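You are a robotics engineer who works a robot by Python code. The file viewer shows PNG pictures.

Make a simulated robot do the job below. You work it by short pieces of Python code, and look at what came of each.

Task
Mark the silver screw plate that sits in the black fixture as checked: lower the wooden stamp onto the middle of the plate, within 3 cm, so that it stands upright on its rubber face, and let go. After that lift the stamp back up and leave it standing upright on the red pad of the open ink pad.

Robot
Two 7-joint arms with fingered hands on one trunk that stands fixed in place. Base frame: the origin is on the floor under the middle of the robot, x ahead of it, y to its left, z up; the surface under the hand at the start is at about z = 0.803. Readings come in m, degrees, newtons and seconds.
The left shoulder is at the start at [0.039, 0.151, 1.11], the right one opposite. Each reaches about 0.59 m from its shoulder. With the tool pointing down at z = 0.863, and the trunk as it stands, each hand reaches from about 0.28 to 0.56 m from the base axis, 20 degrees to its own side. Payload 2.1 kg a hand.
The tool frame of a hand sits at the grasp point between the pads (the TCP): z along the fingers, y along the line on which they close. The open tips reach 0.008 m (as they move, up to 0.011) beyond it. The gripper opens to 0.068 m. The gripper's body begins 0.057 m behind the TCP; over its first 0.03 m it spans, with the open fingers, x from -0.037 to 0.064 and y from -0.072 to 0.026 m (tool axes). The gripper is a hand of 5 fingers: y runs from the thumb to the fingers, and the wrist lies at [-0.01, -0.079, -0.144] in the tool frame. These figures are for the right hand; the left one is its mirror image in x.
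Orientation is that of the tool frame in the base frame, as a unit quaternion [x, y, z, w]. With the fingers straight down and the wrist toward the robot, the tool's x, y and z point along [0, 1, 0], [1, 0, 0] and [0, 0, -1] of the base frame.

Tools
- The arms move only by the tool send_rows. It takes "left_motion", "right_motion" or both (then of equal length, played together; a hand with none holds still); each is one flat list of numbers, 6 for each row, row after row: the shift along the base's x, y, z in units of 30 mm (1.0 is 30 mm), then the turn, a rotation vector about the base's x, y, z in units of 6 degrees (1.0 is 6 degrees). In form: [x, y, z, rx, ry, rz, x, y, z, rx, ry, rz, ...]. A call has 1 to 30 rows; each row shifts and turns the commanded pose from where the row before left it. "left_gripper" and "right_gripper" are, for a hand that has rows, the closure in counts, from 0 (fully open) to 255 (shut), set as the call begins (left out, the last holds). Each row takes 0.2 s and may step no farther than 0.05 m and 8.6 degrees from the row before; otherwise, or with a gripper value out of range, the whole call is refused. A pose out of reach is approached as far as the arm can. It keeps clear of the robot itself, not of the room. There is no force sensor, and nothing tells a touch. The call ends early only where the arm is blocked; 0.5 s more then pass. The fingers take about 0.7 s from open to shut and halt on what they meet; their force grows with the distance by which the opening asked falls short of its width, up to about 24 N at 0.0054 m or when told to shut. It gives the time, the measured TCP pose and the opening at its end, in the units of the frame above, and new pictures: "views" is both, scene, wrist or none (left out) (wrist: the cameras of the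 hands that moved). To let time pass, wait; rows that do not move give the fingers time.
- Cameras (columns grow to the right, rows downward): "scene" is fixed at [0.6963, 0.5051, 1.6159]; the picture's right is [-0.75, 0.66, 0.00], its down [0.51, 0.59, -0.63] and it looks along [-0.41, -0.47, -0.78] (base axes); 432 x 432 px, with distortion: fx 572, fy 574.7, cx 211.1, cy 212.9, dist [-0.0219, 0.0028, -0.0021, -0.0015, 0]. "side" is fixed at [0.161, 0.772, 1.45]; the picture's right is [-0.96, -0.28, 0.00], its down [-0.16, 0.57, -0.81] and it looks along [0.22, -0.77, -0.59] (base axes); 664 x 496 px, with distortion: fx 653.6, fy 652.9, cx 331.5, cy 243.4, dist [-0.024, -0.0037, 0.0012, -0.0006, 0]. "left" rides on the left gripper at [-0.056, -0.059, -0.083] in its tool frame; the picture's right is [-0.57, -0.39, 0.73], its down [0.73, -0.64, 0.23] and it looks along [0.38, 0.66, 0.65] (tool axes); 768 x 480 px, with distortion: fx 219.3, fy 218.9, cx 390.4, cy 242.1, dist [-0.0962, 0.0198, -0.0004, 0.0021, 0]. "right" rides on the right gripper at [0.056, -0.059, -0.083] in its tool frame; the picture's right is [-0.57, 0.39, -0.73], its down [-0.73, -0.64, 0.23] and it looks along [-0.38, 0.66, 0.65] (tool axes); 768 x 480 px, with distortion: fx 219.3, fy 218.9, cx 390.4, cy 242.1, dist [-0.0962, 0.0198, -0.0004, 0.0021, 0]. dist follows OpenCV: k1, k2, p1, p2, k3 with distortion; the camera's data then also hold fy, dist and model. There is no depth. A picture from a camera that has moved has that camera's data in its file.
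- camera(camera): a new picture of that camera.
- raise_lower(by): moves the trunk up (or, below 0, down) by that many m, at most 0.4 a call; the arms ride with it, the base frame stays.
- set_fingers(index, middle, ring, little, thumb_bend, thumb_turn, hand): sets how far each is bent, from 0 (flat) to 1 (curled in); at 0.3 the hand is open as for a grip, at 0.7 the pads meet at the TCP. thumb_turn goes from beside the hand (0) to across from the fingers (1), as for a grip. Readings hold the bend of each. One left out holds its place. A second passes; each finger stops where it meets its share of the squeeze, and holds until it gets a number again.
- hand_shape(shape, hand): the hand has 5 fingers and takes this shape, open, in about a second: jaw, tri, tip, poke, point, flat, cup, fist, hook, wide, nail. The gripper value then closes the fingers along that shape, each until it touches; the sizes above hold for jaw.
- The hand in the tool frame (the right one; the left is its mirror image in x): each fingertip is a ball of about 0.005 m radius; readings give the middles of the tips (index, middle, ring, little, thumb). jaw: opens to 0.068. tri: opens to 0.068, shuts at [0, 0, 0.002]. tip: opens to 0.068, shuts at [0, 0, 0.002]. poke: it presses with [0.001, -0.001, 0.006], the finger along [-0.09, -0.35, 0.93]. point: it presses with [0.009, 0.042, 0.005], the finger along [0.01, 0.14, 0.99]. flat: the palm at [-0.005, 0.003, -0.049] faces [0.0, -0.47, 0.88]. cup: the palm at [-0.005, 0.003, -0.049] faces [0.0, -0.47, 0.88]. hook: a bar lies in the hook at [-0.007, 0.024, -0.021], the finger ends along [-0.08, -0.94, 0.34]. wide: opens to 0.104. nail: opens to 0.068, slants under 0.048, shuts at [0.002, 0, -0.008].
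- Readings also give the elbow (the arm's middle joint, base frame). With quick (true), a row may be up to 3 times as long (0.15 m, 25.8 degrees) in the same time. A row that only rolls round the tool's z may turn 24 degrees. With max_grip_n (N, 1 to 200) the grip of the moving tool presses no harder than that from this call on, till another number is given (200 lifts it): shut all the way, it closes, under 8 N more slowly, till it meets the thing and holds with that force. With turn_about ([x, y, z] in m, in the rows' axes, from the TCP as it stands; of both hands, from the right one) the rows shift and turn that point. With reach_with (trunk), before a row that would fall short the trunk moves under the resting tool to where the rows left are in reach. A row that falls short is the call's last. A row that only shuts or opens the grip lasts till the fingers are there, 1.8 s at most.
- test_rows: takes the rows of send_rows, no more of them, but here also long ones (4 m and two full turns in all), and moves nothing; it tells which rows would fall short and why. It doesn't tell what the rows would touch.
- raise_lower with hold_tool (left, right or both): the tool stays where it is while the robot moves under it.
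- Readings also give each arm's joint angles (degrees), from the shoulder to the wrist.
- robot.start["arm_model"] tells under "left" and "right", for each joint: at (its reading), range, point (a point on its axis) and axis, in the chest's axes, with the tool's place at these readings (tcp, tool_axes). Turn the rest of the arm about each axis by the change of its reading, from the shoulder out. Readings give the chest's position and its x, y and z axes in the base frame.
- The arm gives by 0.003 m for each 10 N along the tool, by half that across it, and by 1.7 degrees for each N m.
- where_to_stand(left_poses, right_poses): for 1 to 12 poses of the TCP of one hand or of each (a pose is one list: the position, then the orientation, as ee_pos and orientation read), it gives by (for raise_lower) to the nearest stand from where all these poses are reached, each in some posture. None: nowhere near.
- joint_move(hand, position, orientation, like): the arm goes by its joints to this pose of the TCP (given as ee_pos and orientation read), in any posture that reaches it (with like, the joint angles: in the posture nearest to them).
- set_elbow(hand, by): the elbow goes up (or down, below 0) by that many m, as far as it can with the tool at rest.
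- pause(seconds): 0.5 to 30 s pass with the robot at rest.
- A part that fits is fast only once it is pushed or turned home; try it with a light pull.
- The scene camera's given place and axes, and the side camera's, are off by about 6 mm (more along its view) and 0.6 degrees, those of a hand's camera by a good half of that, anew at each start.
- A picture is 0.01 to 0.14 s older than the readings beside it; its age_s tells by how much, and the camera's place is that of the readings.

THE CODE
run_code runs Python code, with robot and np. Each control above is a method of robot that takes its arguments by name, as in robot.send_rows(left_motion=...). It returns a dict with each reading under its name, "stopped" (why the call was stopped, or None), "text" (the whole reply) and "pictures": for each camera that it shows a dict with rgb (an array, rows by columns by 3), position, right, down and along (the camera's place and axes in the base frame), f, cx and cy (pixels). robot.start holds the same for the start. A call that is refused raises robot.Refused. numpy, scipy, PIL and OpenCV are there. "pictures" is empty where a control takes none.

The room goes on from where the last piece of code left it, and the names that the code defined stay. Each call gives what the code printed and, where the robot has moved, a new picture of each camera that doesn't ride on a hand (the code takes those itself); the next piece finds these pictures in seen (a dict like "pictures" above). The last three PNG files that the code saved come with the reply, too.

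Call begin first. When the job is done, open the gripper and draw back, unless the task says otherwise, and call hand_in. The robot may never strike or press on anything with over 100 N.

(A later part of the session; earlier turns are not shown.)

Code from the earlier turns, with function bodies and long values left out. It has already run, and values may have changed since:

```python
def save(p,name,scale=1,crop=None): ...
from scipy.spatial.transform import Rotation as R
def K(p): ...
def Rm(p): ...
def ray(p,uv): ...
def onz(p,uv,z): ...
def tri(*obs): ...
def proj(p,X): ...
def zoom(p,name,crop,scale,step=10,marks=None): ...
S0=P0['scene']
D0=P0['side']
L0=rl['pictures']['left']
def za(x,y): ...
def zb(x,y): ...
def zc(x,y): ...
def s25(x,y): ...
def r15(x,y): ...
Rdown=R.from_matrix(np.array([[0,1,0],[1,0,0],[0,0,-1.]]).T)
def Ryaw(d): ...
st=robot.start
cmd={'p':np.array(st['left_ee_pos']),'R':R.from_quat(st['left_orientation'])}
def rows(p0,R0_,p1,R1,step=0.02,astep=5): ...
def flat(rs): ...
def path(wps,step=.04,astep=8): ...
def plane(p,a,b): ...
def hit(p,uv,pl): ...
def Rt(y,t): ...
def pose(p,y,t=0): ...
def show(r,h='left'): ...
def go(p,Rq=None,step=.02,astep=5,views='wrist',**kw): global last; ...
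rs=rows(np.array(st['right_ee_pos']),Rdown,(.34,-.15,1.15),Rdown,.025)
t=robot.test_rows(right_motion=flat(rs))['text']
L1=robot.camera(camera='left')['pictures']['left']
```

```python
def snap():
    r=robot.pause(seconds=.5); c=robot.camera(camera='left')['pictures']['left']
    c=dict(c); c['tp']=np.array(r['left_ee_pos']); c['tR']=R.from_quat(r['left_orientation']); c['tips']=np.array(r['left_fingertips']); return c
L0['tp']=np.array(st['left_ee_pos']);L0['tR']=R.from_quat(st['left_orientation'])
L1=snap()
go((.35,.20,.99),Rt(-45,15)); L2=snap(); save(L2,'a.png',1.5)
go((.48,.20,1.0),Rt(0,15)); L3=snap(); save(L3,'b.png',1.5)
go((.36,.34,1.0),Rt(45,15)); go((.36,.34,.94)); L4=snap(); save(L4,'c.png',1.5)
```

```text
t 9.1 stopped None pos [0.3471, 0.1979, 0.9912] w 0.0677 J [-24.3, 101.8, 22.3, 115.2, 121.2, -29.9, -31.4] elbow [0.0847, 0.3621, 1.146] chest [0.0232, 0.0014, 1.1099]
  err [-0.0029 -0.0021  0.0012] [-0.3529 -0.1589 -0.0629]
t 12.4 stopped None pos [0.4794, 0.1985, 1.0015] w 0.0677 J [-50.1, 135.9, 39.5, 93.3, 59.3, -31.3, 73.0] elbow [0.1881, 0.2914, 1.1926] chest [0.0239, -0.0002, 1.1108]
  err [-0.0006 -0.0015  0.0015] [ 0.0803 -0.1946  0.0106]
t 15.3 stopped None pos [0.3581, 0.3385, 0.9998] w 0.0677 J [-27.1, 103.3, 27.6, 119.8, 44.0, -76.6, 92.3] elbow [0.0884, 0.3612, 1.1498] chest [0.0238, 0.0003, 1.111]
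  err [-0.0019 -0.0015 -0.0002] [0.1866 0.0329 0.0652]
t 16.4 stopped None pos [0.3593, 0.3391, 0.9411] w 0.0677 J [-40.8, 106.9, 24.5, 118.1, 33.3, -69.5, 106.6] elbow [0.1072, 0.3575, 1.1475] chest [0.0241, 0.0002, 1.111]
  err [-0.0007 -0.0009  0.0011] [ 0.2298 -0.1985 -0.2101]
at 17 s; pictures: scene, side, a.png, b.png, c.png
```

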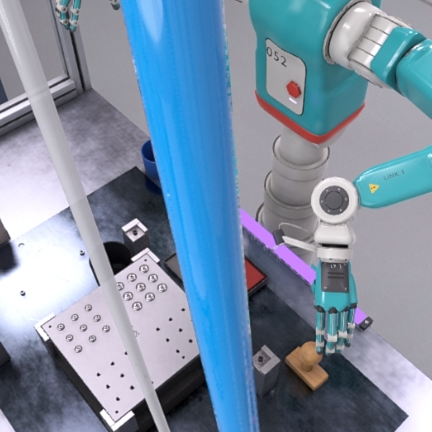

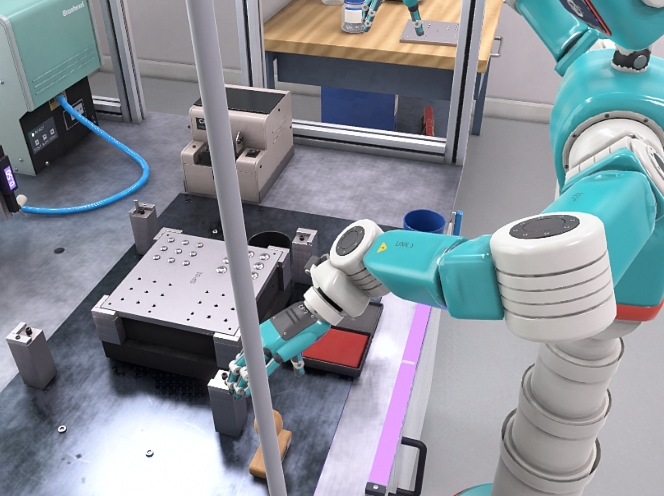

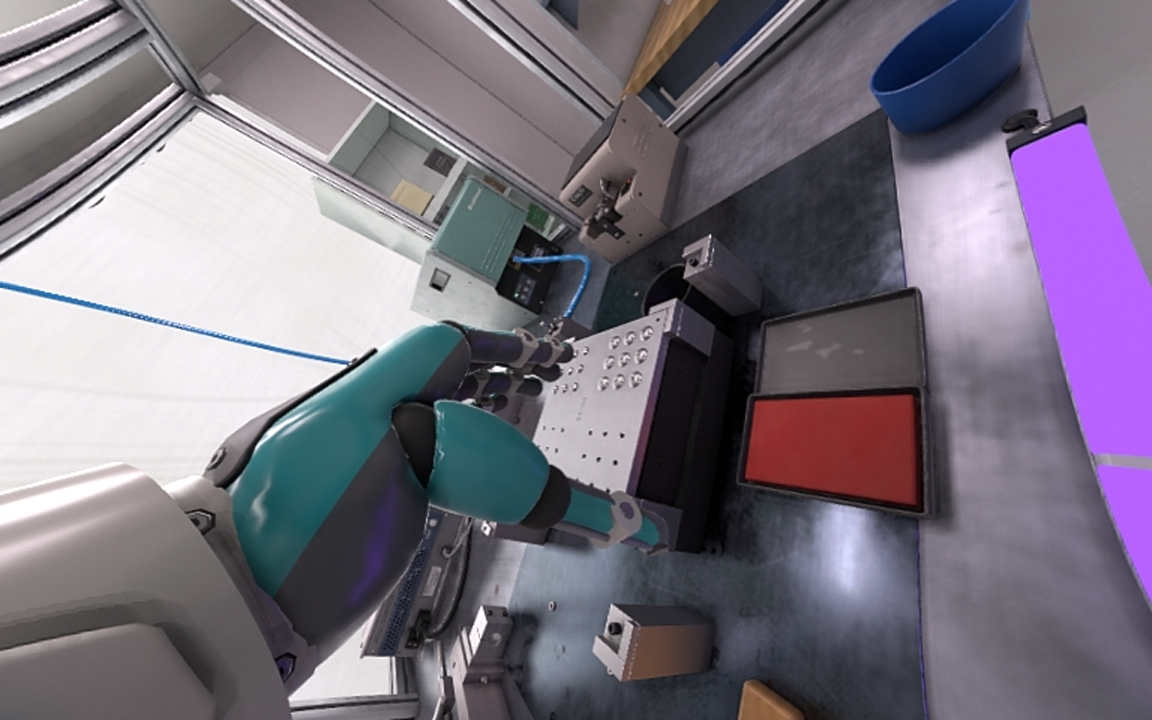

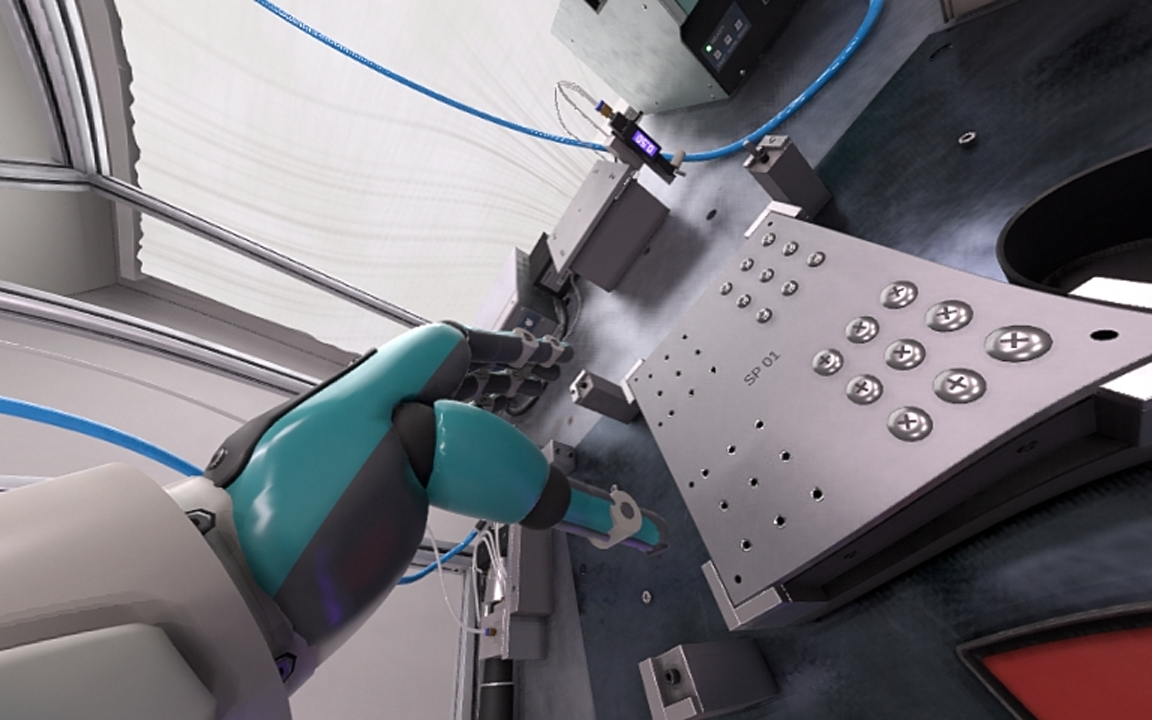

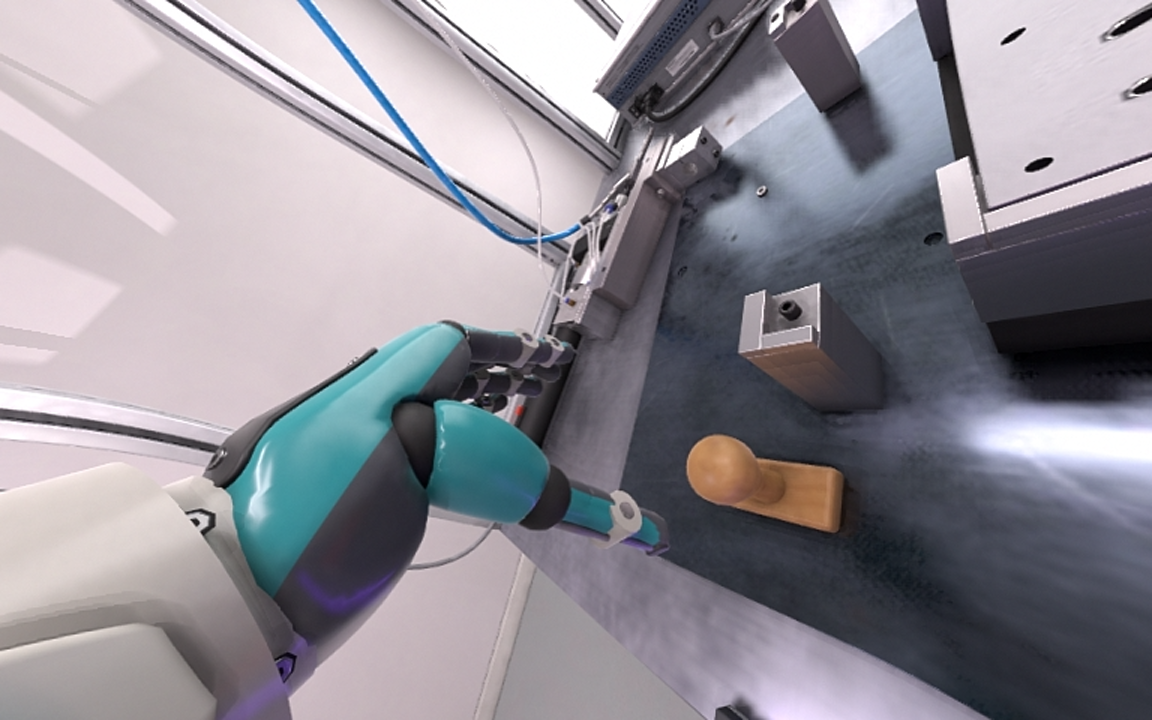

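```python
from scipy.optimize import least_squares
views={'L0':L0,'L1':L1,'L2':L2,'L3':L3,'L4':L4,'S':S0,'D':D0}
obs={
'h1':{'L0':za(324,567),'D':zb(639,515),'L1':r15(824,313),'L3':r15(738,579),'L4':r15(1039,164)},
'h2':{'L0':za(621,219),'D':zb(818,215),'S':s25(363,651),'L3':r15(1104,335)},
'h3':{'L0':za(317,145),'D':zb(392,140),'S':s25(125,817),'L3':r15(771,223)},
'h4':{'L0':za(117,415),'D':zb(159,415),'S':s25(291,1030),'L3':r15(637,380)},
'h5':{'L0':za(404,441),'D':zb(651,436),'L1':r15(911,244),'L3':r15(817,493),'L2':r15(622,435),'S':s25(476,853)},
'h6':{'L0':za(329,528),'D':zb(622,482),'L1':r15(836,290),'L3':r15(746,545)},
'p1':{'L0':za(565,604),'D':zb(863,608),'L1':r15(996,385),'L2':r15(745,480),'L3':r15(982,659)},
'p2':{'L0':za(681,484),'D':zb(922,489),'L2':r15(755,401)},
'p3':{'L0':za(944,619),'D':zb(1194,545),'L2':r15(913,395)},
'p4':{'L0':za(787,754),'D':zb(1150,669),'L2':r15(917,506)},
'ball':{'L0':za(313,903),'D':zb(794,893),'S':zc(652,263),'L1':r15(743,500),'L4':r15(723,469)},
'bolt':{'L0':za(254,725),'D':zb(619,704),'S':zc(244,311),'L1':r15(749,392),'L2':r15(614,629),'L3':r15(672,677),'L4':r15(789,309)},
'washer':{'L0':za(158,777),'D':zb(318,1012),'L1':r15(711,389),'L2':r15(552,606),'L3':r15(646,597),'L4':r15(762,191)},
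}
del obs['h5']['S']; del obs['h5']['D']; del obs['h5']['L2']
def corr(p,d):
    q=dict(p); M=Rm(p); M2=R.from_rotvec(d[3:]).as_matrix()@M
    q['position']=np.array(p['position'])+M.T@d[:3]; q['right'],q['down'],q['along']=M2; return q
names=list(obs)
def unpack(x): return {'L':x[:6],'S':x[6:12],'D':x[12:18]},x[18:].reshape(-1,3)
def res(x,verbose=False):
    c,X=unpack(x); V={k:corr(v,c[k[0]]) for k,v in views.items()}; out=[]
    for n,Xi in zip(names,X):
        e={k:proj(V[k],Xi)[0]-uv for k,uv in obs[n].items()}
        if verbose: print(n,Xi,{k:np.round(v,1).tolist() for k,v in e.items()})
        for v in e.values(): out+=list(v/0.7)
    out+=list(c['L']/np.r_[[.003]*3,[.006]*3])+list(c['S']/np.r_[[.006]*3,[.01]*3])+list(c['D']/np.r_[[.006]*3,[.01]*3])
    return np.array(out)
x0=np.r_[np.zeros(18),np.ravel([tri(*[(views[k],uv) for k,uv in obs[n].items()])[0] for n in names])]
sol=least_squares(res,x0,loss='soft_l1',x_scale=.01); res(sol.x,True); C,X=unpack(sol.x); print(C)
PT=dict(zip(names,X))
print('plate',np.mean([PT[k] for k in('h1','h2','h3','h4')],0),'pad',np.mean([PT[k] for k in('p1','p2','p3','p4')],0))
def cl(p): return corr(p,C['L'])
tips=L4['tp']+L4['tR'].apply(L4['tips'])
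zoom(cl(L4),'a.png',(330,190,600,400),4,20,marks=np.vstack([tips,PT['ball']]))
```

```text
h1 [0.4498 0.2349 0.8899] {'L0': [0.1, 0.4], 'D': [-0.1, 0.8], 'L1': [-0.8, 1.5], 'L3': [-0.3, 0.1], 'L4': [0.3, -0.2]}
h2 [0.4495 0.0749 0.8909] {'L0': [-0.3, 0.2], 'D': [-0.0, -0.1], 'S': [0.1, 0.2], 'L3': [0.1, -0.1]}
h3 [0.617  0.0743 0.8913] {'L0': [0.2, -0.4], 'D': [-0.0, 0.2], 'S': [-0.1, -0.2], 'L3': [-0.2, 0.2]}
h4 [0.6175 0.2338 0.8912] {'L0': [0.2, 0.3], 'D': [0.0, 0.2], 'S': [0.0, -0.1], 'L3': [-0.2, -0.5]}
h5 [0.4606 0.1769 0.8912] {'L0': [-0.1, -0.5], 'L1': [-0.1, 0.2], 'L3': [0.1, 0.0]}
h6 [0.4607 0.2211 0.8907] {'L0': [0.0, 0.1], 'D': [0.4, -0.4], 'L1': [-0.2, 0.7], 'L3': [0.0, -0.5]}
p1 [0.3981 0.1855 0.8161] {'L0': [-0.2, -0.2], 'D': [-0.3, 0.4], 'L1': [-0.6, -0.1], 'L2': [0.2, -1.6], 'L3': [0.2, 0.1]}
p2 [0.3971 0.1247 0.817 ] {'L0': [-0.3, -0.1], 'D': [-0.1, -0.3], 'L2': [0.5, 0.0]}
p3 [0.2985 0.1253 0.8157] {'L0': [0.2, -0.4], 'D': [-0.1, -0.1], 'L2': [0.0, 0.5]}
p4 [0.2981 0.1872 0.8177] {'L0': [0.4, 0.2], 'D': [0.2, 0.1], 'L2': [-0.3, 0.1]}
ball [0.3616 0.3379 0.8653] {'L0': [0.5, -0.1], 'D': [0.4, 0.0], 'S': [-0.4, 0.1], 'L1': [-0.6, 0.5], 'L4': [0.1, -0.3]}
bolt [0.4274 0.3025 0.8844] {'L0': [0.1, 0.6], 'D': [0.1, 0.1], 'S': [0.5, 0.0], 'L1': [-1.3, 0.6], 'L2': [0.3, -0.5], 'L3': [-0.7, 0.0], 'L4': [1.0, -0.3]}
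washer [0.5017 0.3709 0.8089] {'L0': [0.4, -0.9], 'D': [-0.4, -3.0], 'L1': [0.2, -1.0], 'L2': [38.2, 39.3], 'L3': [0.2, -1.8], 'L4': [-5.0, 69.2]}
{'L': array([ 0.0038, -0.0007, -0.0028, -0.0013, -0.0023, -0.0006]), 'S': array([ 0.0018,  0.0006,  0.0017,  0.0029, -0.003 , -0.0087]), 'D': array([ 0.0002, -0.0033,  0.0077, -0.0049,  0.0039, -0.0058])}
plate [0.5334 0.1545 0.8908] pad [0.3479 0.1557 0.8166]
at 17 s; pictures: a.png
```

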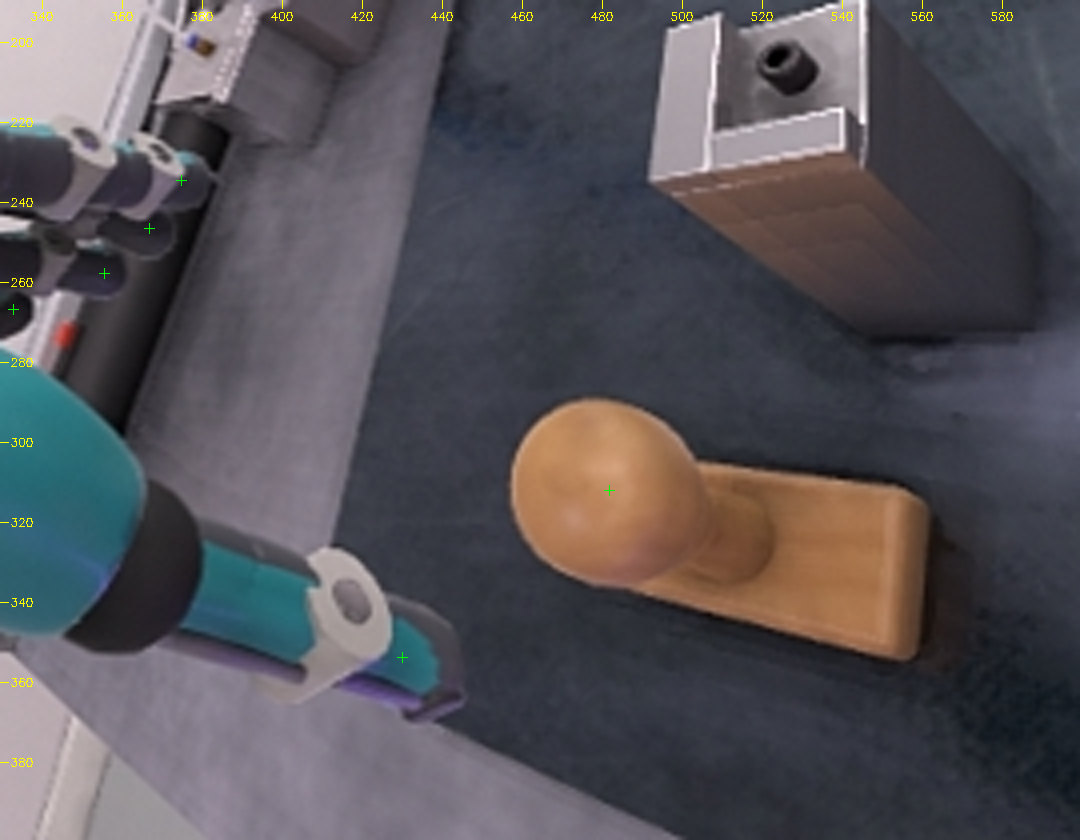

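```python
del obs['washer']
names=list(obs)
x0=np.r_[np.zeros(18),np.ravel([PT[n] for n in names])]
sol=least_squares(res,x0,loss='soft_l1',x_scale=.01); C,X=unpack(sol.x); print(C); PT=dict(zip(names,X))
plate=np.mean([PT[k] for k in('h1','h2','h3','h4')],0); pad=np.mean([PT[k] for k in('p1','p2','p3','p4')],0); ball=PT['ball']
print(plate,pad,ball)
q=cl(L4); o,d1=ray(q,(330+600/4-.5,190+398/4-.5)); _,d2=ray(q,(330+615/4-.5,190+586/4-.5))
print('ball dia',2*np.linalg.norm(ball-o)*np.sin(np.arccos(d1@d2)/2))
print('post foot',tri((q,(330+1038/4-.5,190+330/4-.5)),(cl(L1),r15(819,437))))
r=robot.hand_shape(shape='tri',hand='left'); print(r['text'])
go(ball+[0,0,.04],Rt(45,15),step=.012); L5=snap()
tips=L5['tp']+L5['tR'].apply(L5['tips']); print(tips)
zoom(cl(L5),'a.png',(300,170,600,400),4,20,marks=np.vstack([tips,ball]))
```

```text
{'L': array([ 0.0038, -0.001 , -0.003 , -0.0007, -0.0016, -0.0021]), 'S': array([ 0.0018,  0.0007,  0.0007,  0.0028, -0.0026, -0.0073]), 'D': array([-0.0005, -0.0034,  0.0066, -0.0052,  0.0034, -0.0021])}
[0.5337 0.1545 0.8905] [0.3478 0.156  0.8172] [0.3616 0.3381 0.8653]
ball dia 0.031994163528706716
post foot (array([0.4073, 0.2897, 0.8124]), [0.0009, 0.0009])
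time: 17.8
left_ee_pos: [0.359, 0.3391, 0.9412]
left_orientation: [0.381, 0.915, 0.123, 0.051]
left_gripper_width: 0.0644
left_shape: tri
left_bend: [0.31, 0.3, 0.93, 0.92, 0.33, 0.97]
left_fingertips: [[-0.0063, 0.0377, 0.0014], [0.0057, 0.0388, 0.0031], [0.0156, -0.0055, -0.0343], [0.0236, -0.0057, -0.0372], [0.0007, -0.0388, 0.0008]]
left_joint angles: [-40.8, 106.9, 24.5, 118.1, 33.3, -69.6, 106.5]
left_elbow: [0.1072, 0.3575, 1.1475]
right_ee_pos: [0.3389, -0.1529, 1.1495]
right_orientation: [0.708, 0.706, -0.001, 0.0]
right_gripper_width: 0.0677
right_shape: jaw
right_bend: [0.3, 0.3, 0.3, 0.3, 0.3, 0.97]
right_fingertips: [[0.0044, 0.0384, 0.0017], [-0.0067, 0.0389, 0.0037], [-0.018, 0.0394, 0.0002], [-0.0282, 0.0372, -0.0114], [0.0, -0.0394, 0.0012]]
right_joint angles: [126.4, 53.6, -78.6, 109.3, -90.8, 97.7, -124.7]
right_elbow: [0.1615, -0.314, 1.1916]
trunk travel left (down, up): [-0.35, 0.554]
chest position: [0.024, 0.0002, 1.111]
chest axes: [[0.9962, -0.0001, -0.0869], [0.0, 1.0, -0.0006], [0.0869, 0.0006, 0.9962]]
t 19.5 stopped None pos [0.3606, 0.3389, 0.9059] w 0.0644 J [-51.4, 111.4, 25.0, 114.5, 27.8, -65.9, 116.3] elbow [0.1276, 0.35, 1.1416] chest [0.0241, 0.0002, 1.111]
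  err [-0.001   0.0008  0.0006] [ 0.2298 -0.1985 -0.2101]
[[0.391  0.3603 0.9145]
 [0.3836 0.3699 0.9132]
 [0.3388 0.341  0.9405]
 [0.3321 0.3441 0.9444]
 [0.3336 0.3132 0.8949]]
at 20 s; pictures: scene, side, a.png
```

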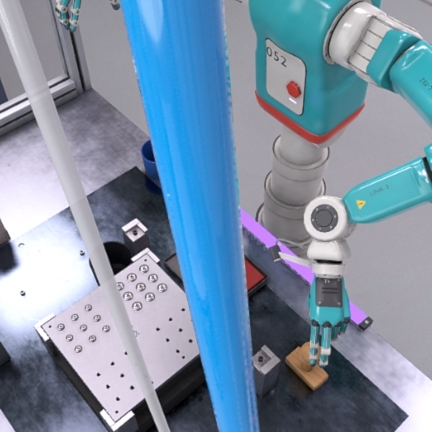

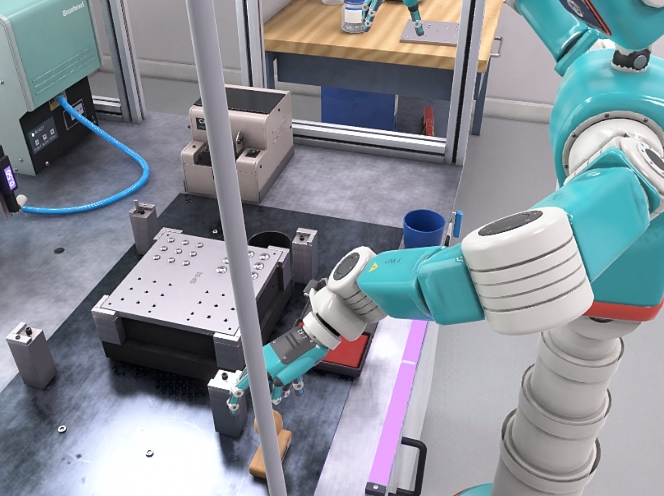

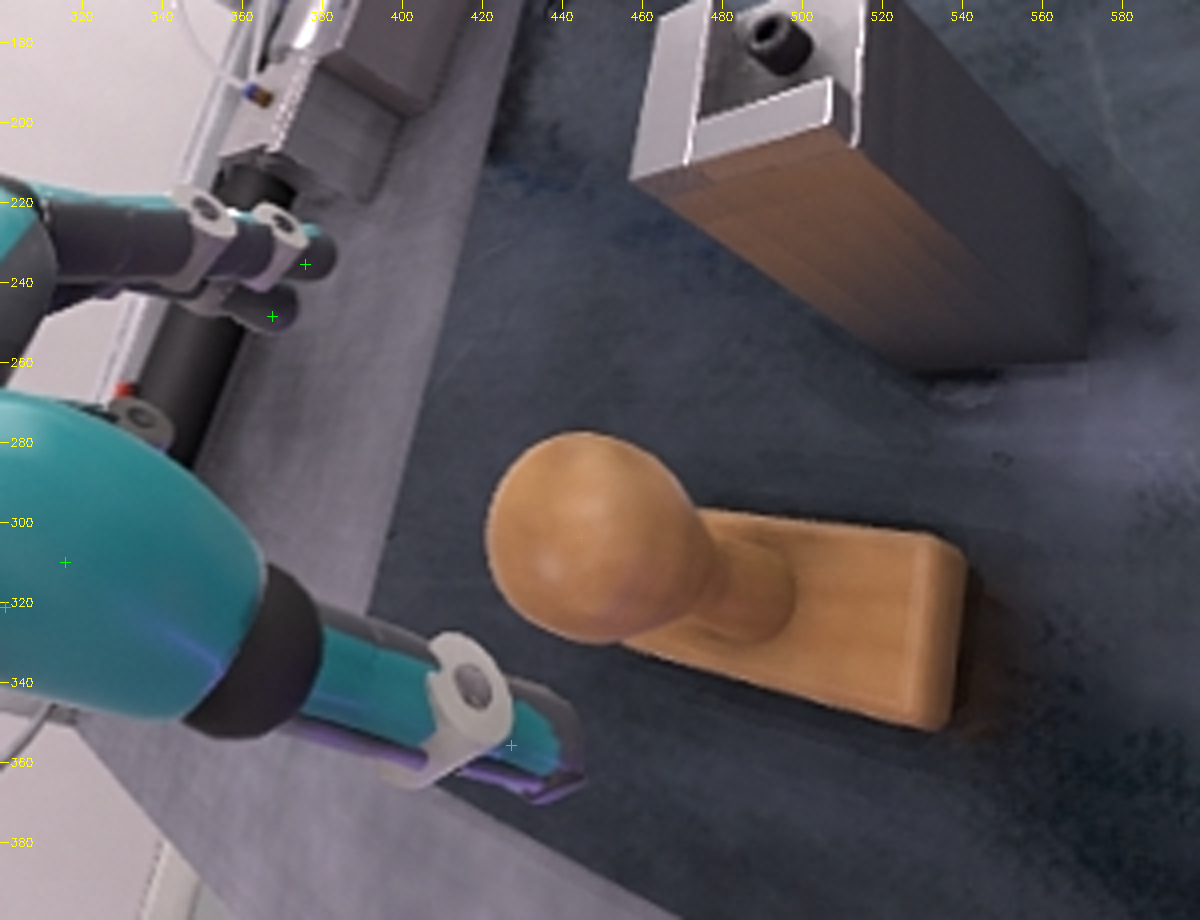

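```python
print(proj(cl(L5),ball),(300+592/4-.5,170+537/4-.5))
print(tri((cl(L5),(300+592/4-.5,170+537/4-.5)),(cl(L4),r15(723,469)),(corr(S0,C['S']),zc(652,263)),(corr(D0,C['D']),zb(794,893))))
t=15
wps=[(ball,Rt(45,t)),(ball+[0,0,.125],Rt(45,t)),((.45,.24,.99),Rt(20,t)),((.534,.155,.99),Rt(0,t)),((.534,.155,.945),Rt(0,t)),((.534,.155,1.02),Rt(0,t)),((.534,.155,.99),Rt(0,t)),((.348,.156,.99),Rt(-45,t)),((.348,.156,.872),Rt(-45,t))]
print(robot.test_rows(left_motion=flat(path(wps,.05,20)))['text'])
print(robot.where_to_stand(left_poses=[list(map(float,p))+list(map(float,q.as_quat())) for p,q in wps])['text'])
```

```text
[[444.9885 303.9003]] (447.5, 303.75)
(array([0.3616, 0.3379, 0.8647]), [0.0011, 0.0005, 0.0008, 0.0003])
left hand would fall short: row 10, 11, 12, 13, 14, 21 (row 10: joint 1, 2 at its end (1 is at the shoulder); short by 0.015 m and 2.0 degrees; another posture of the arm reaches the last pose; with reach_with the robot looks for a place from which the rows are in reach)
left fingertips at the last pose, as now bent (base frame): [[0.369, 0.125, 0.88], [0.378, 0.133, 0.879], [0.348, 0.177, 0.907], [0.352, 0.184, 0.91], [0.32, 0.182, 0.861]]
by: 0.0
at 20 s; pictures: scene, side
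```

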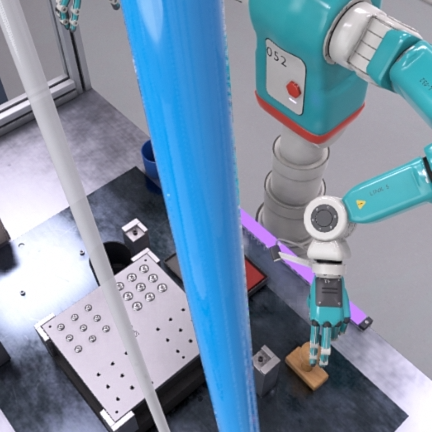

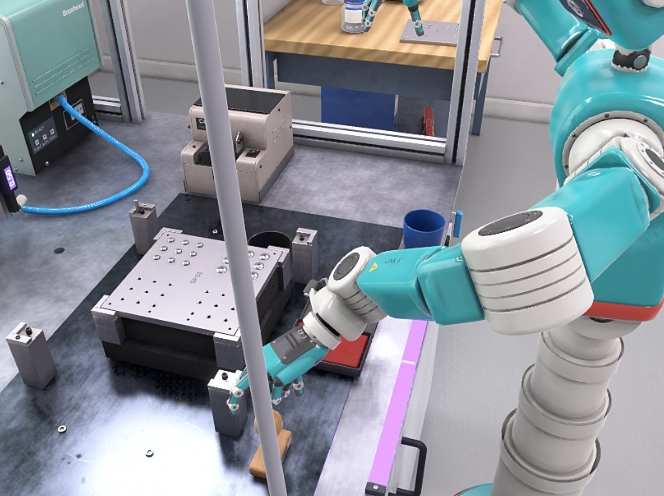

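```python
AM=robot.start['arm_model']['left']
CP=np.array(last['chest position']); CA=np.array(last['chest axes']).T
def fk(J):
    Rr=np.eye(3);tt=np.zeros(3);pts=[]
    for j,a0,pt,ax in zip(J,AM['at'],AM['point'],AM['axis']):
        pt=np.array(pt);pts.append(CP+CA@(Rr@pt+tt))
        Rj=R.from_rotvec(np.array(ax)/np.linalg.norm(ax)*np.radians(j-a0)).as_matrix()
        tt=Rr@(pt-Rj@pt)+tt;Rr=Rr@Rj
    return CP+CA@(Rr@np.array(AM['tcp'])+tt),R.from_matrix(CA@Rr@np.array(AM['tool_axes']).T),pts
p,q,pts=fk(last['left_joint angles']);print(p,last['left_ee_pos'],np.degrees((q*cmd['R'].inv()).as_rotvec()),pts[3])
lo,hi=np.array(AM['range']).T
def ik(p,q,J0,w=1e-4):
    def f(J):
        a,b,_=fk(J);return np.r_[(a-p)*10,(b*q.inv()).as_rotvec(),w*(J-J0)]
    s=least_squares(f,np.clip(J0,lo+1,hi-1),bounds=(lo,hi));return s.x,np.linalg.norm(s.fun[:6])
rng=np.random.default_rng(0)
for nm,p,q in (('plate',(.534,.155,.95),Rt(0,15)),('stamp',ball,Rt(45,15)),('pad',(.348,.156,.878),Rt(-45,15))):
    S=[]
    for i in range(40):
        J,e=ik(np.array(p),q,rng.uniform(lo,hi),1e-5)
        if e<3e-3:S.append((np.min(np.minimum(J-lo,hi-J)),J))
    print(nm)
    for m,J in sorted(S,key=lambda a:-a[0])[:10]:print(round(m),np.round(J),fk(J)[2][3])
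```

```text
[0.3581 0.3358 0.9073] [0.3606, 0.3389, 0.9059] [ 0.2993 -0.1832 -0.1161] [0.1273 0.3481 1.141 ]
plate
56 [ 83.  33. -80.  64.  46. -47.  44.] [0.2342 0.2461 1.0756]
55 [ 79.  32. -71.  64.  43. -49.  41.] [0.233  0.2437 1.0644]
54 [ 77.  31. -67.  64.  41. -51.  38.] [0.2324 0.2417 1.0581]
53 [ 74.  30. -61.  64.  38. -53.  36.] [0.2318 0.2389 1.0512]
51 [ 71.  28. -53.  64.  34. -55.  32.] [0.2309 0.2332 1.0407]
46 [ 65.  23. -37.  64.  27. -59.  23.] [0.2296 0.2183 1.0228]
40 [  97.   32. -107.   64.   57.  -37.   56.] [0.238  0.2444 1.1102]
40 [  97.   32. -107.   64. -123.   37. -124.] [0.2381 0.2442 1.1103]
39 [  98.   32. -108.   64. -123.   36. -123.] [0.2384 0.2436 1.1124]
27 [ 103.   30. -120.   64. -119.   32. -118.] [0.2402 0.2381 1.1271]
stamp
37 [ 37.  72. -54. 107.  14. -72.  94.] [0.0993 0.3495 1.0427]
37 [ 22.  66. -34. 107.  11. -73.  86.] [0.0901 0.3428 1.0194]
37 [ 19.  64. -29. 107.  10. -74.  83.] [0.0874 0.3396 1.0115]
37 [ 67.  74. -90. 107.  17. -69. 104.] [0.1131 0.3524 1.0711]
37 [ 74.  74. -99. 107.  18. -68. 106.] [0.1163 0.3523 1.0768]
37 [  79.   74. -104.  107.   18.  -68.  108.] [0.1186 0.352  1.0808]
37 [ 11.  23.  12. 107.  -8. -75.  37.] [0.0849 0.2388 0.9144]
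37 [ 11.  21.  13. 107.  -9. -75.  35.] [0.0863 0.2343 0.9127]
30 [ 16.   7.  24. 107. -15. -71.  19.] [0.1046 0.187  0.9032]
29 [ 17.   6.  26. 107. -15. -71.  17.] [0.1069 0.1821 0.9031]
pad
32 [ 46.  71. -63. 112.  79. -26. -13.] [0.1088 0.3485 1.0489]
32 [ 33.  68. -46. 112.  78. -32. -15.] [0.1017 0.3445 1.031 ]
32 [ 21.  61. -29. 112.  75. -40. -19.] [0.0933 0.3347 1.0055]
32 [ 12.  47. -10. 112.  70. -56. -25.] [0.084  0.3047 0.9612]
32 [ 11.  42.  -6. 112.  68. -61. -27.] [0.0832 0.294  0.9505]
32 [ 11.  33.   2. 112.  63. -70. -32.] [0.084  0.267  0.9298]
27 [  14.   13.   15.  112. -127.   88.  137.] [0.0971 0.2057 0.9053]
26 [  11.   29.    4.  112. -118.   74.  146.] [0.0856 0.2554 0.9231]
25 [  11.   31.    3.  112. -117.   72.  147.] [0.0847 0.263  0.9274]
18 [  12.   44.   -8.  112. -111.   59.  154.] [0.0837 0.2989 0.9553]
at 20 s; pictures: none, as the robot has not moved
```

```python
go((.35,.33,1.04),Rt(30,15))
r=robot.set_elbow(hand='left',by=-0.09); show(r); print(r['text'][:300])
```

```text
t 22.5 stopped None pos [0.3488, 0.3296, 1.0377] w 0.0644 J [-12.1, 90.3, 30.0, 123.1, 50.4, -76.9, 65.0] elbow [0.0639, 0.3694, 1.1208] chest [0.0237, 0.0003, 1.111]
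  err [-0.0012 -0.0004 -0.0023] [ 0.3164 -0.1433 -0.0368]
t 23.0 stopped None pos [0.3488, 0.3297, 1.0376] w 0.0644 J [-12.1, 90.3, 30.0, 123.1, 50.4, -76.9, 65.0] elbow [0.0639, 0.3694, 1.1208] chest [0.0237, 0.0003, 1.111]
  err [-0.0012 -0.0003 -0.0024] [ 0.3164 -0.1433 -0.0368]
time: 23.0
left_ee_pos: [0.3488, 0.3297, 1.0376]
left_orientation: [0.496, 0.858, 0.116, 0.065]
left_gripper_width: 0.0644
left_shape: tri
left_bend: [0.31, 0.3, 0.95, 0.96, 0.33, 0.97]
left_fingertips: [[-0.0063, 0.0377, 0.0014], [0.0057, 0.0388, 0.0031], [0.0168, -0.0043, -0.037], [0.0237, -0.0057
at 23 s; pictures: scene, side
```

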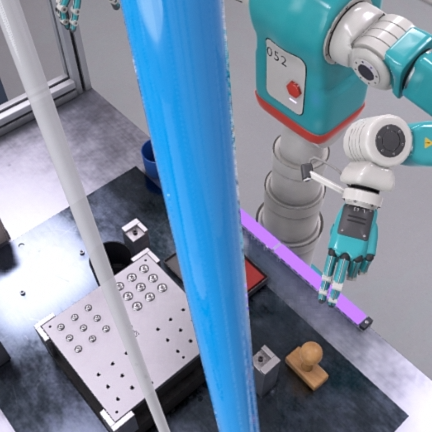

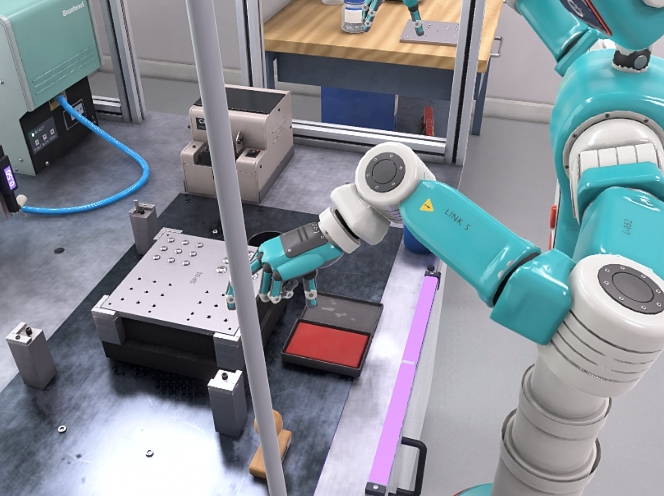

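```python
print(r['text'][-300:])
Jn=np.array(r['left_joint angles'])
tp=np.array([.38,.30,1.04]);tq=Rt(25,15)
J,e=ik(tp,tq,np.array([60,70,-55,115,45,-75,60.]),1e-3);J,e=ik(tp,tq,J,1e-5);print(J,e)
ok=True
for s in np.linspace(0,1,7):
    a,b,pts=fk(Jn+(J-Jn)*s);print(a,b.apply([0,0,1]),pts[3]); ok&=a[2]>1.0 and np.linalg.norm(a-tp)<.1
if ok:
    r=robot.joint_move(hand='left',position=list(map(float,tp)),orientation=list(map(float,tq.as_quat())),like=list(map(float,J)))
    cmd['p']=tp;cmd['R']=tq;last=r;show(r)
    print(robot.test_rows(left_motion=flat(path([(ball+[0,0,.1],Rt(45,15))]+wps,.05,20)))['text'])
```

```text
0, -0.0394, 0.0012]]
right_joint angles: [126.3, 53.6, -78.7, 109.2, -90.9, 97.7, -124.7]
right_elbow: [0.1615, -0.314, 1.1916]
trunk travel left (down, up): [-0.35, 0.554]
chest position: [0.0237, 0.0003, 1.111]
chest axes: [[0.9962, -0.0001, -0.0866], [0.0, 1.0, -0.0007], [0.0866, 0.0007, 0.9962]]
[ 68.4984  77.8134 -47.4051 117.0547  47.7538 -80.7021  59.2332] 9.19915275068744e-10
[0.347  0.3269 1.0406] [ 0.2305  0.1364 -0.9635] [0.065  0.367  1.1171]
[0.3466 0.3323 1.037 ] [ 0.2272  0.122  -0.9662] [0.0642 0.3672 1.1094]
[0.349  0.3324 1.0332] [ 0.2254  0.104  -0.9687] [0.0671 0.3667 1.1019]
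[0.3544 0.3279 1.0307] [ 0.225   0.0883 -0.9703] [0.0735 0.3656 1.0959]
[0.362  0.32   1.0305] [ 0.2261  0.0807 -0.9708] [0.0827 0.3637 1.0925]
[0.3708 0.3101 1.0335] [ 0.229   0.0865 -0.9696] [0.0937 0.3612 1.0927]
[0.38 0.3  1.04] [ 0.2346  0.1094 -0.9659] [0.1053 0.3583 1.097 ]
t 25.6 stopped None pos [0.3799, 0.3013, 1.0397] w 0.0644 J [63.6, 77.4, -42.1, 118.7, 46.8, -82.1, 59.4] elbow [0.103, 0.3615, 1.0944] chest [0.0229, 0.0015, 1.1131]
  err [-0.0001  0.0013 -0.0003] [ 0.1003 -0.0409 -0.0302]
every row is in reach
left fingertips at the last pose, as now bent (base frame): [[0.37, 0.126, 0.88], [0.38, 0.133, 0.879], [0.349, 0.178, 0.907], [0.353, 0.185, 0.91], [0.322, 0.183, 0.861]]
at 26 s; pictures: scene, side
```

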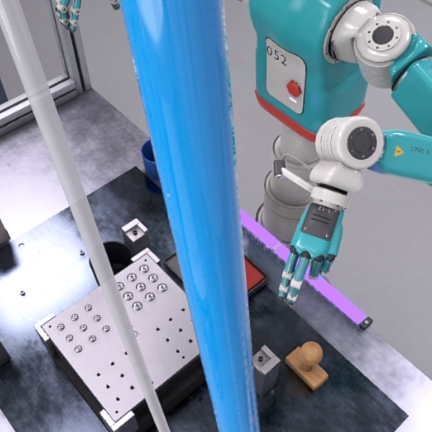

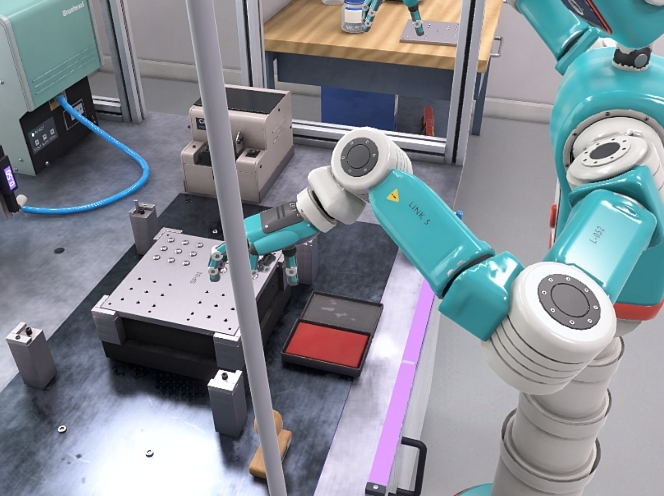

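```python
go(ball+[0,0,.09],Rt(45,15)); go(ball+[0,0,.035],step=.012); L6=snap()
go(ball+[0,0,0.0],step=.007); L7=snap()
def tipsw(L): return L['tp']+L['tR'].apply(L['tips'])
zoom(cl(L6),'a.png',(300,170,600,400),4,20,marks=np.vstack([tipsw(L6),ball]))
zoom(cl(L7),'b.png',(300,170,600,400),4,20,marks=np.vstack([tipsw(L7),ball]))
print(proj(cl(L6),ball),proj(cl(L7),ball), L7['tR'].inv().apply(ball-L7['tp']))
```

```text
t 27.7 stopped None pos [0.3608, 0.3371, 0.9569] w 0.0644 J [48.9, 79.4, -49.2, 118.5, 29.3, -82.7, 85.0] elbow [0.0908, 0.3616, 1.081] chest [0.0229, 0.0015, 1.1131]
  err [-0.0008 -0.001   0.0016] [ 0.1192 -0.169  -0.1109]
t 29.0 stopped None pos [0.3611, 0.3391, 0.9009] w 0.0644 J [41.4, 75.8, -53.5, 113.2, 19.7, -76.0, 91.8] elbow [0.0921, 0.3579, 1.0628] chest [0.023, 0.0015, 1.1131]
  err [-0.0005  0.001   0.0006] [ 0.1192 -0.169  -0.1109]
t 31.1 stopped None pos [0.3609, 0.3367, 0.8655] w 0.0644 J [41.8, 72.9, -60.8, 108.6, 14.4, -72.2, 97.0] elbow [0.0961, 0.3551, 1.0481] chest [0.0224, 0.0013, 1.1117]
  err [-0.0007 -0.0014  0.0002] [ 0.1192 -0.169  -0.1109]
[[442.2275 303.2447]] [[393.7071 287.2476]] [0.0003 0.0014 0.0007]
at 32 s; pictures: scene, side, a.png, b.png
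```

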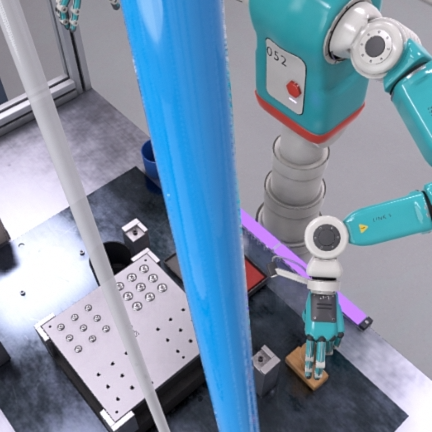

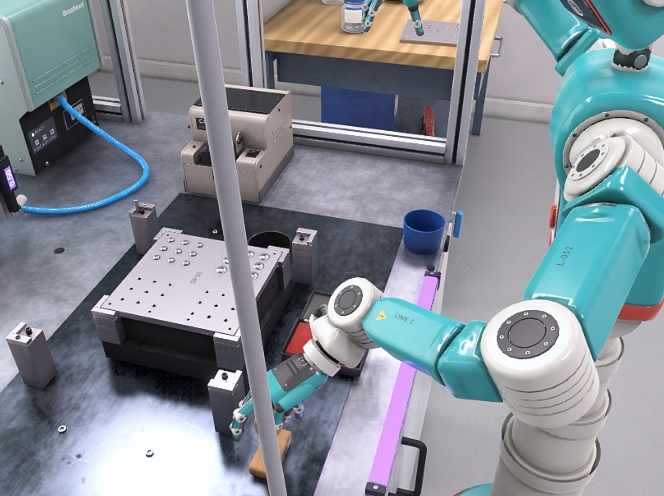

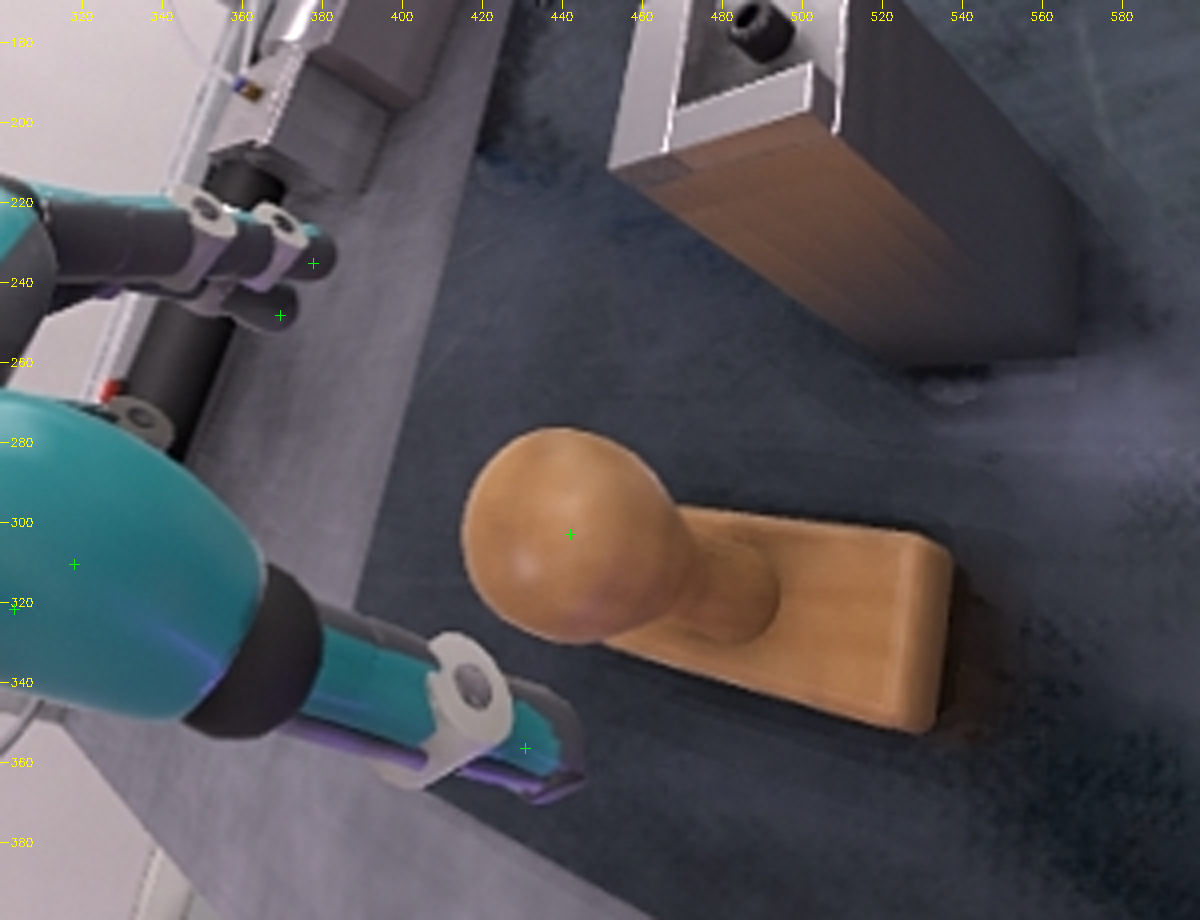

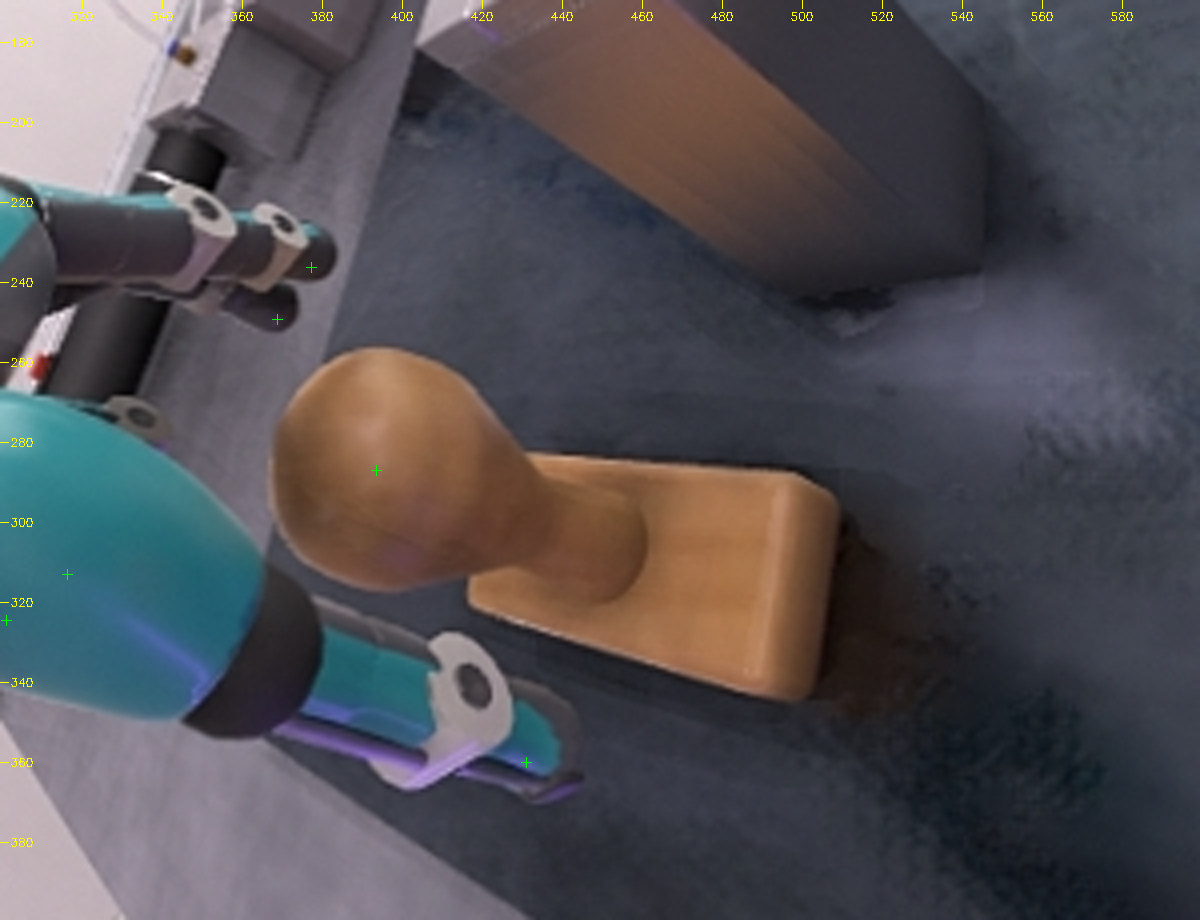

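```python
def grip(v,n=4,**kw):
    global last
    r=robot.send_rows(left_motion=[0.]*6*n,left_gripper=v,**kw);last=r;show(r);print('  tips',r['left_fingertips'],r['left_bend']);return r
grip(95); L8=snap()
zoom(cl(L8),'a.png',(300,170,600,400),4,20,marks=np.vstack([tipsw(L8),ball]))
```

```text
t 33.1 stopped None pos [0.3608, 0.3368, 0.8657] w 0.0426 J [41.8, 73.0, -60.7, 108.7, 14.5, -72.2, 97.0] elbow [0.0961, 0.3551, 1.0481] chest [0.0224, 0.0013, 1.1117]
  err [-0.0008 -0.0013  0.0004] [ 0.1192 -0.169  -0.1109]
  tips [[-0.0051, 0.0265, 0.0025], [0.0065, 0.0261, 0.0029], [0.0159, -0.005, -0.0363], [0.0242, -0.0053, -0.0401], [-0.0005, -0.0274, 0.0016]] [0.46, 0.45, 0.95, 0.96, 0.45, 0.99]
at 34 s; pictures: scene, side, a.png
```

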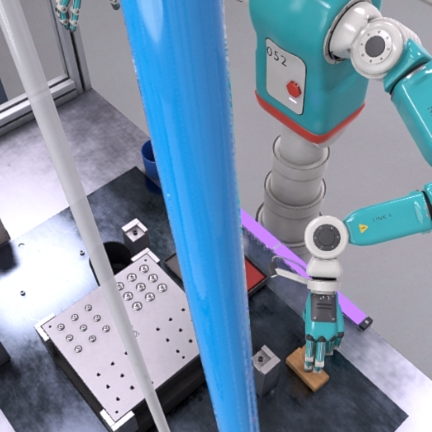

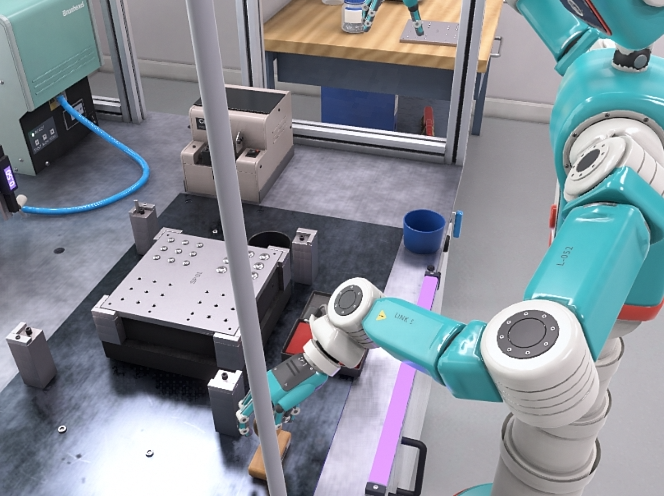

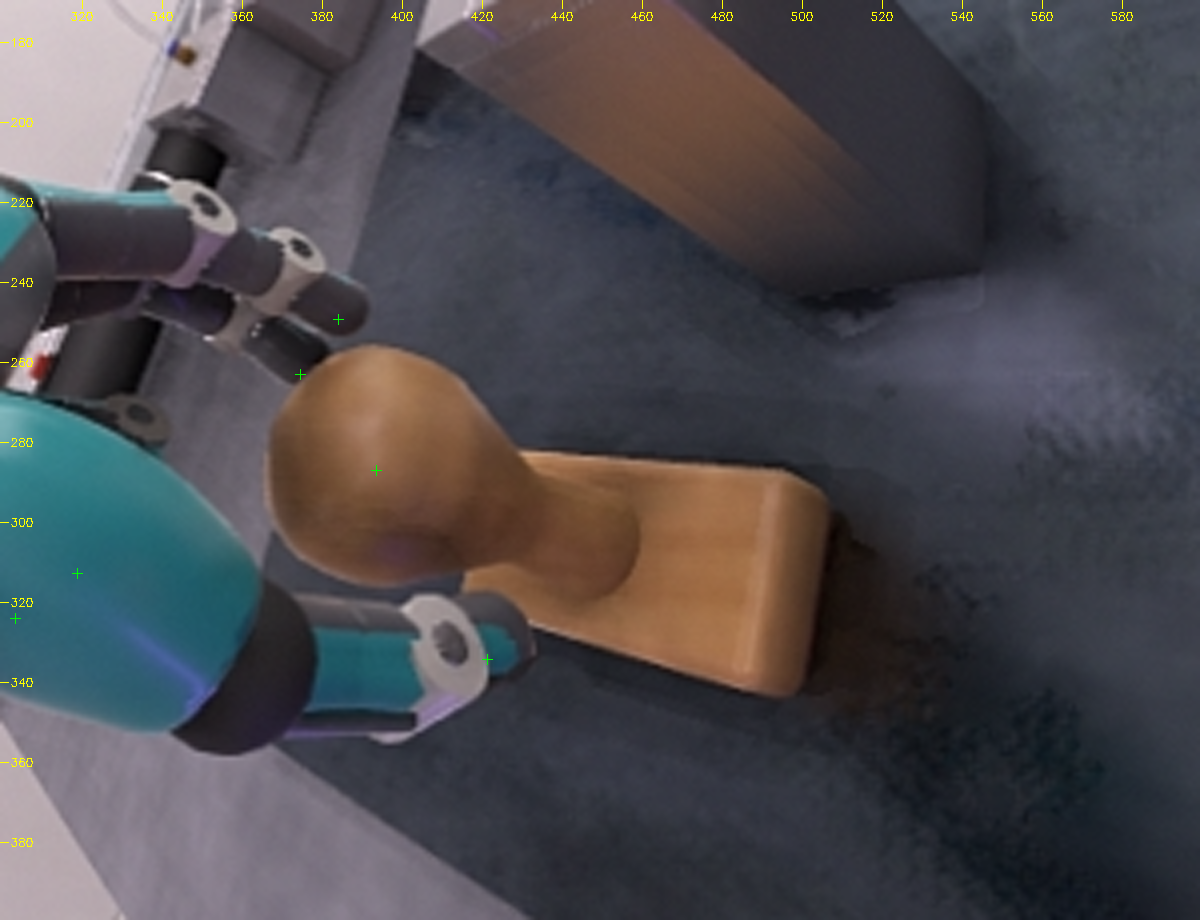

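```python
grip(255,n=6,max_grip_n=7); L9=snap()
zoom(cl(L9),'a.png',(300,170,600,400),4,20,marks=np.vstack([tipsw(L9),ball]))
```

```text
t 35.8 stopped None pos [0.3608, 0.3368, 0.8656] w 0.0246 J [41.8, 73.0, -60.7, 108.7, 14.5, -72.2, 97.0] elbow [0.0961, 0.3551, 1.0481] chest [0.0224, 0.0013, 1.1117]
  err [-0.0008 -0.0013  0.0003] [ 0.1192 -0.169  -0.1109]
  tips [[-0.005, 0.0158, 0.0022], [0.0059, 0.0173, 0.0028], [0.016, -0.0048, -0.0409], [0.0237, -0.0049, -0.0444], [0.0009, -0.0196, 0.0015]] [0.57, 0.56, 1.0, 1.0, 0.54, 1.0]
at 36 s; pictures: scene, side, a.png
```

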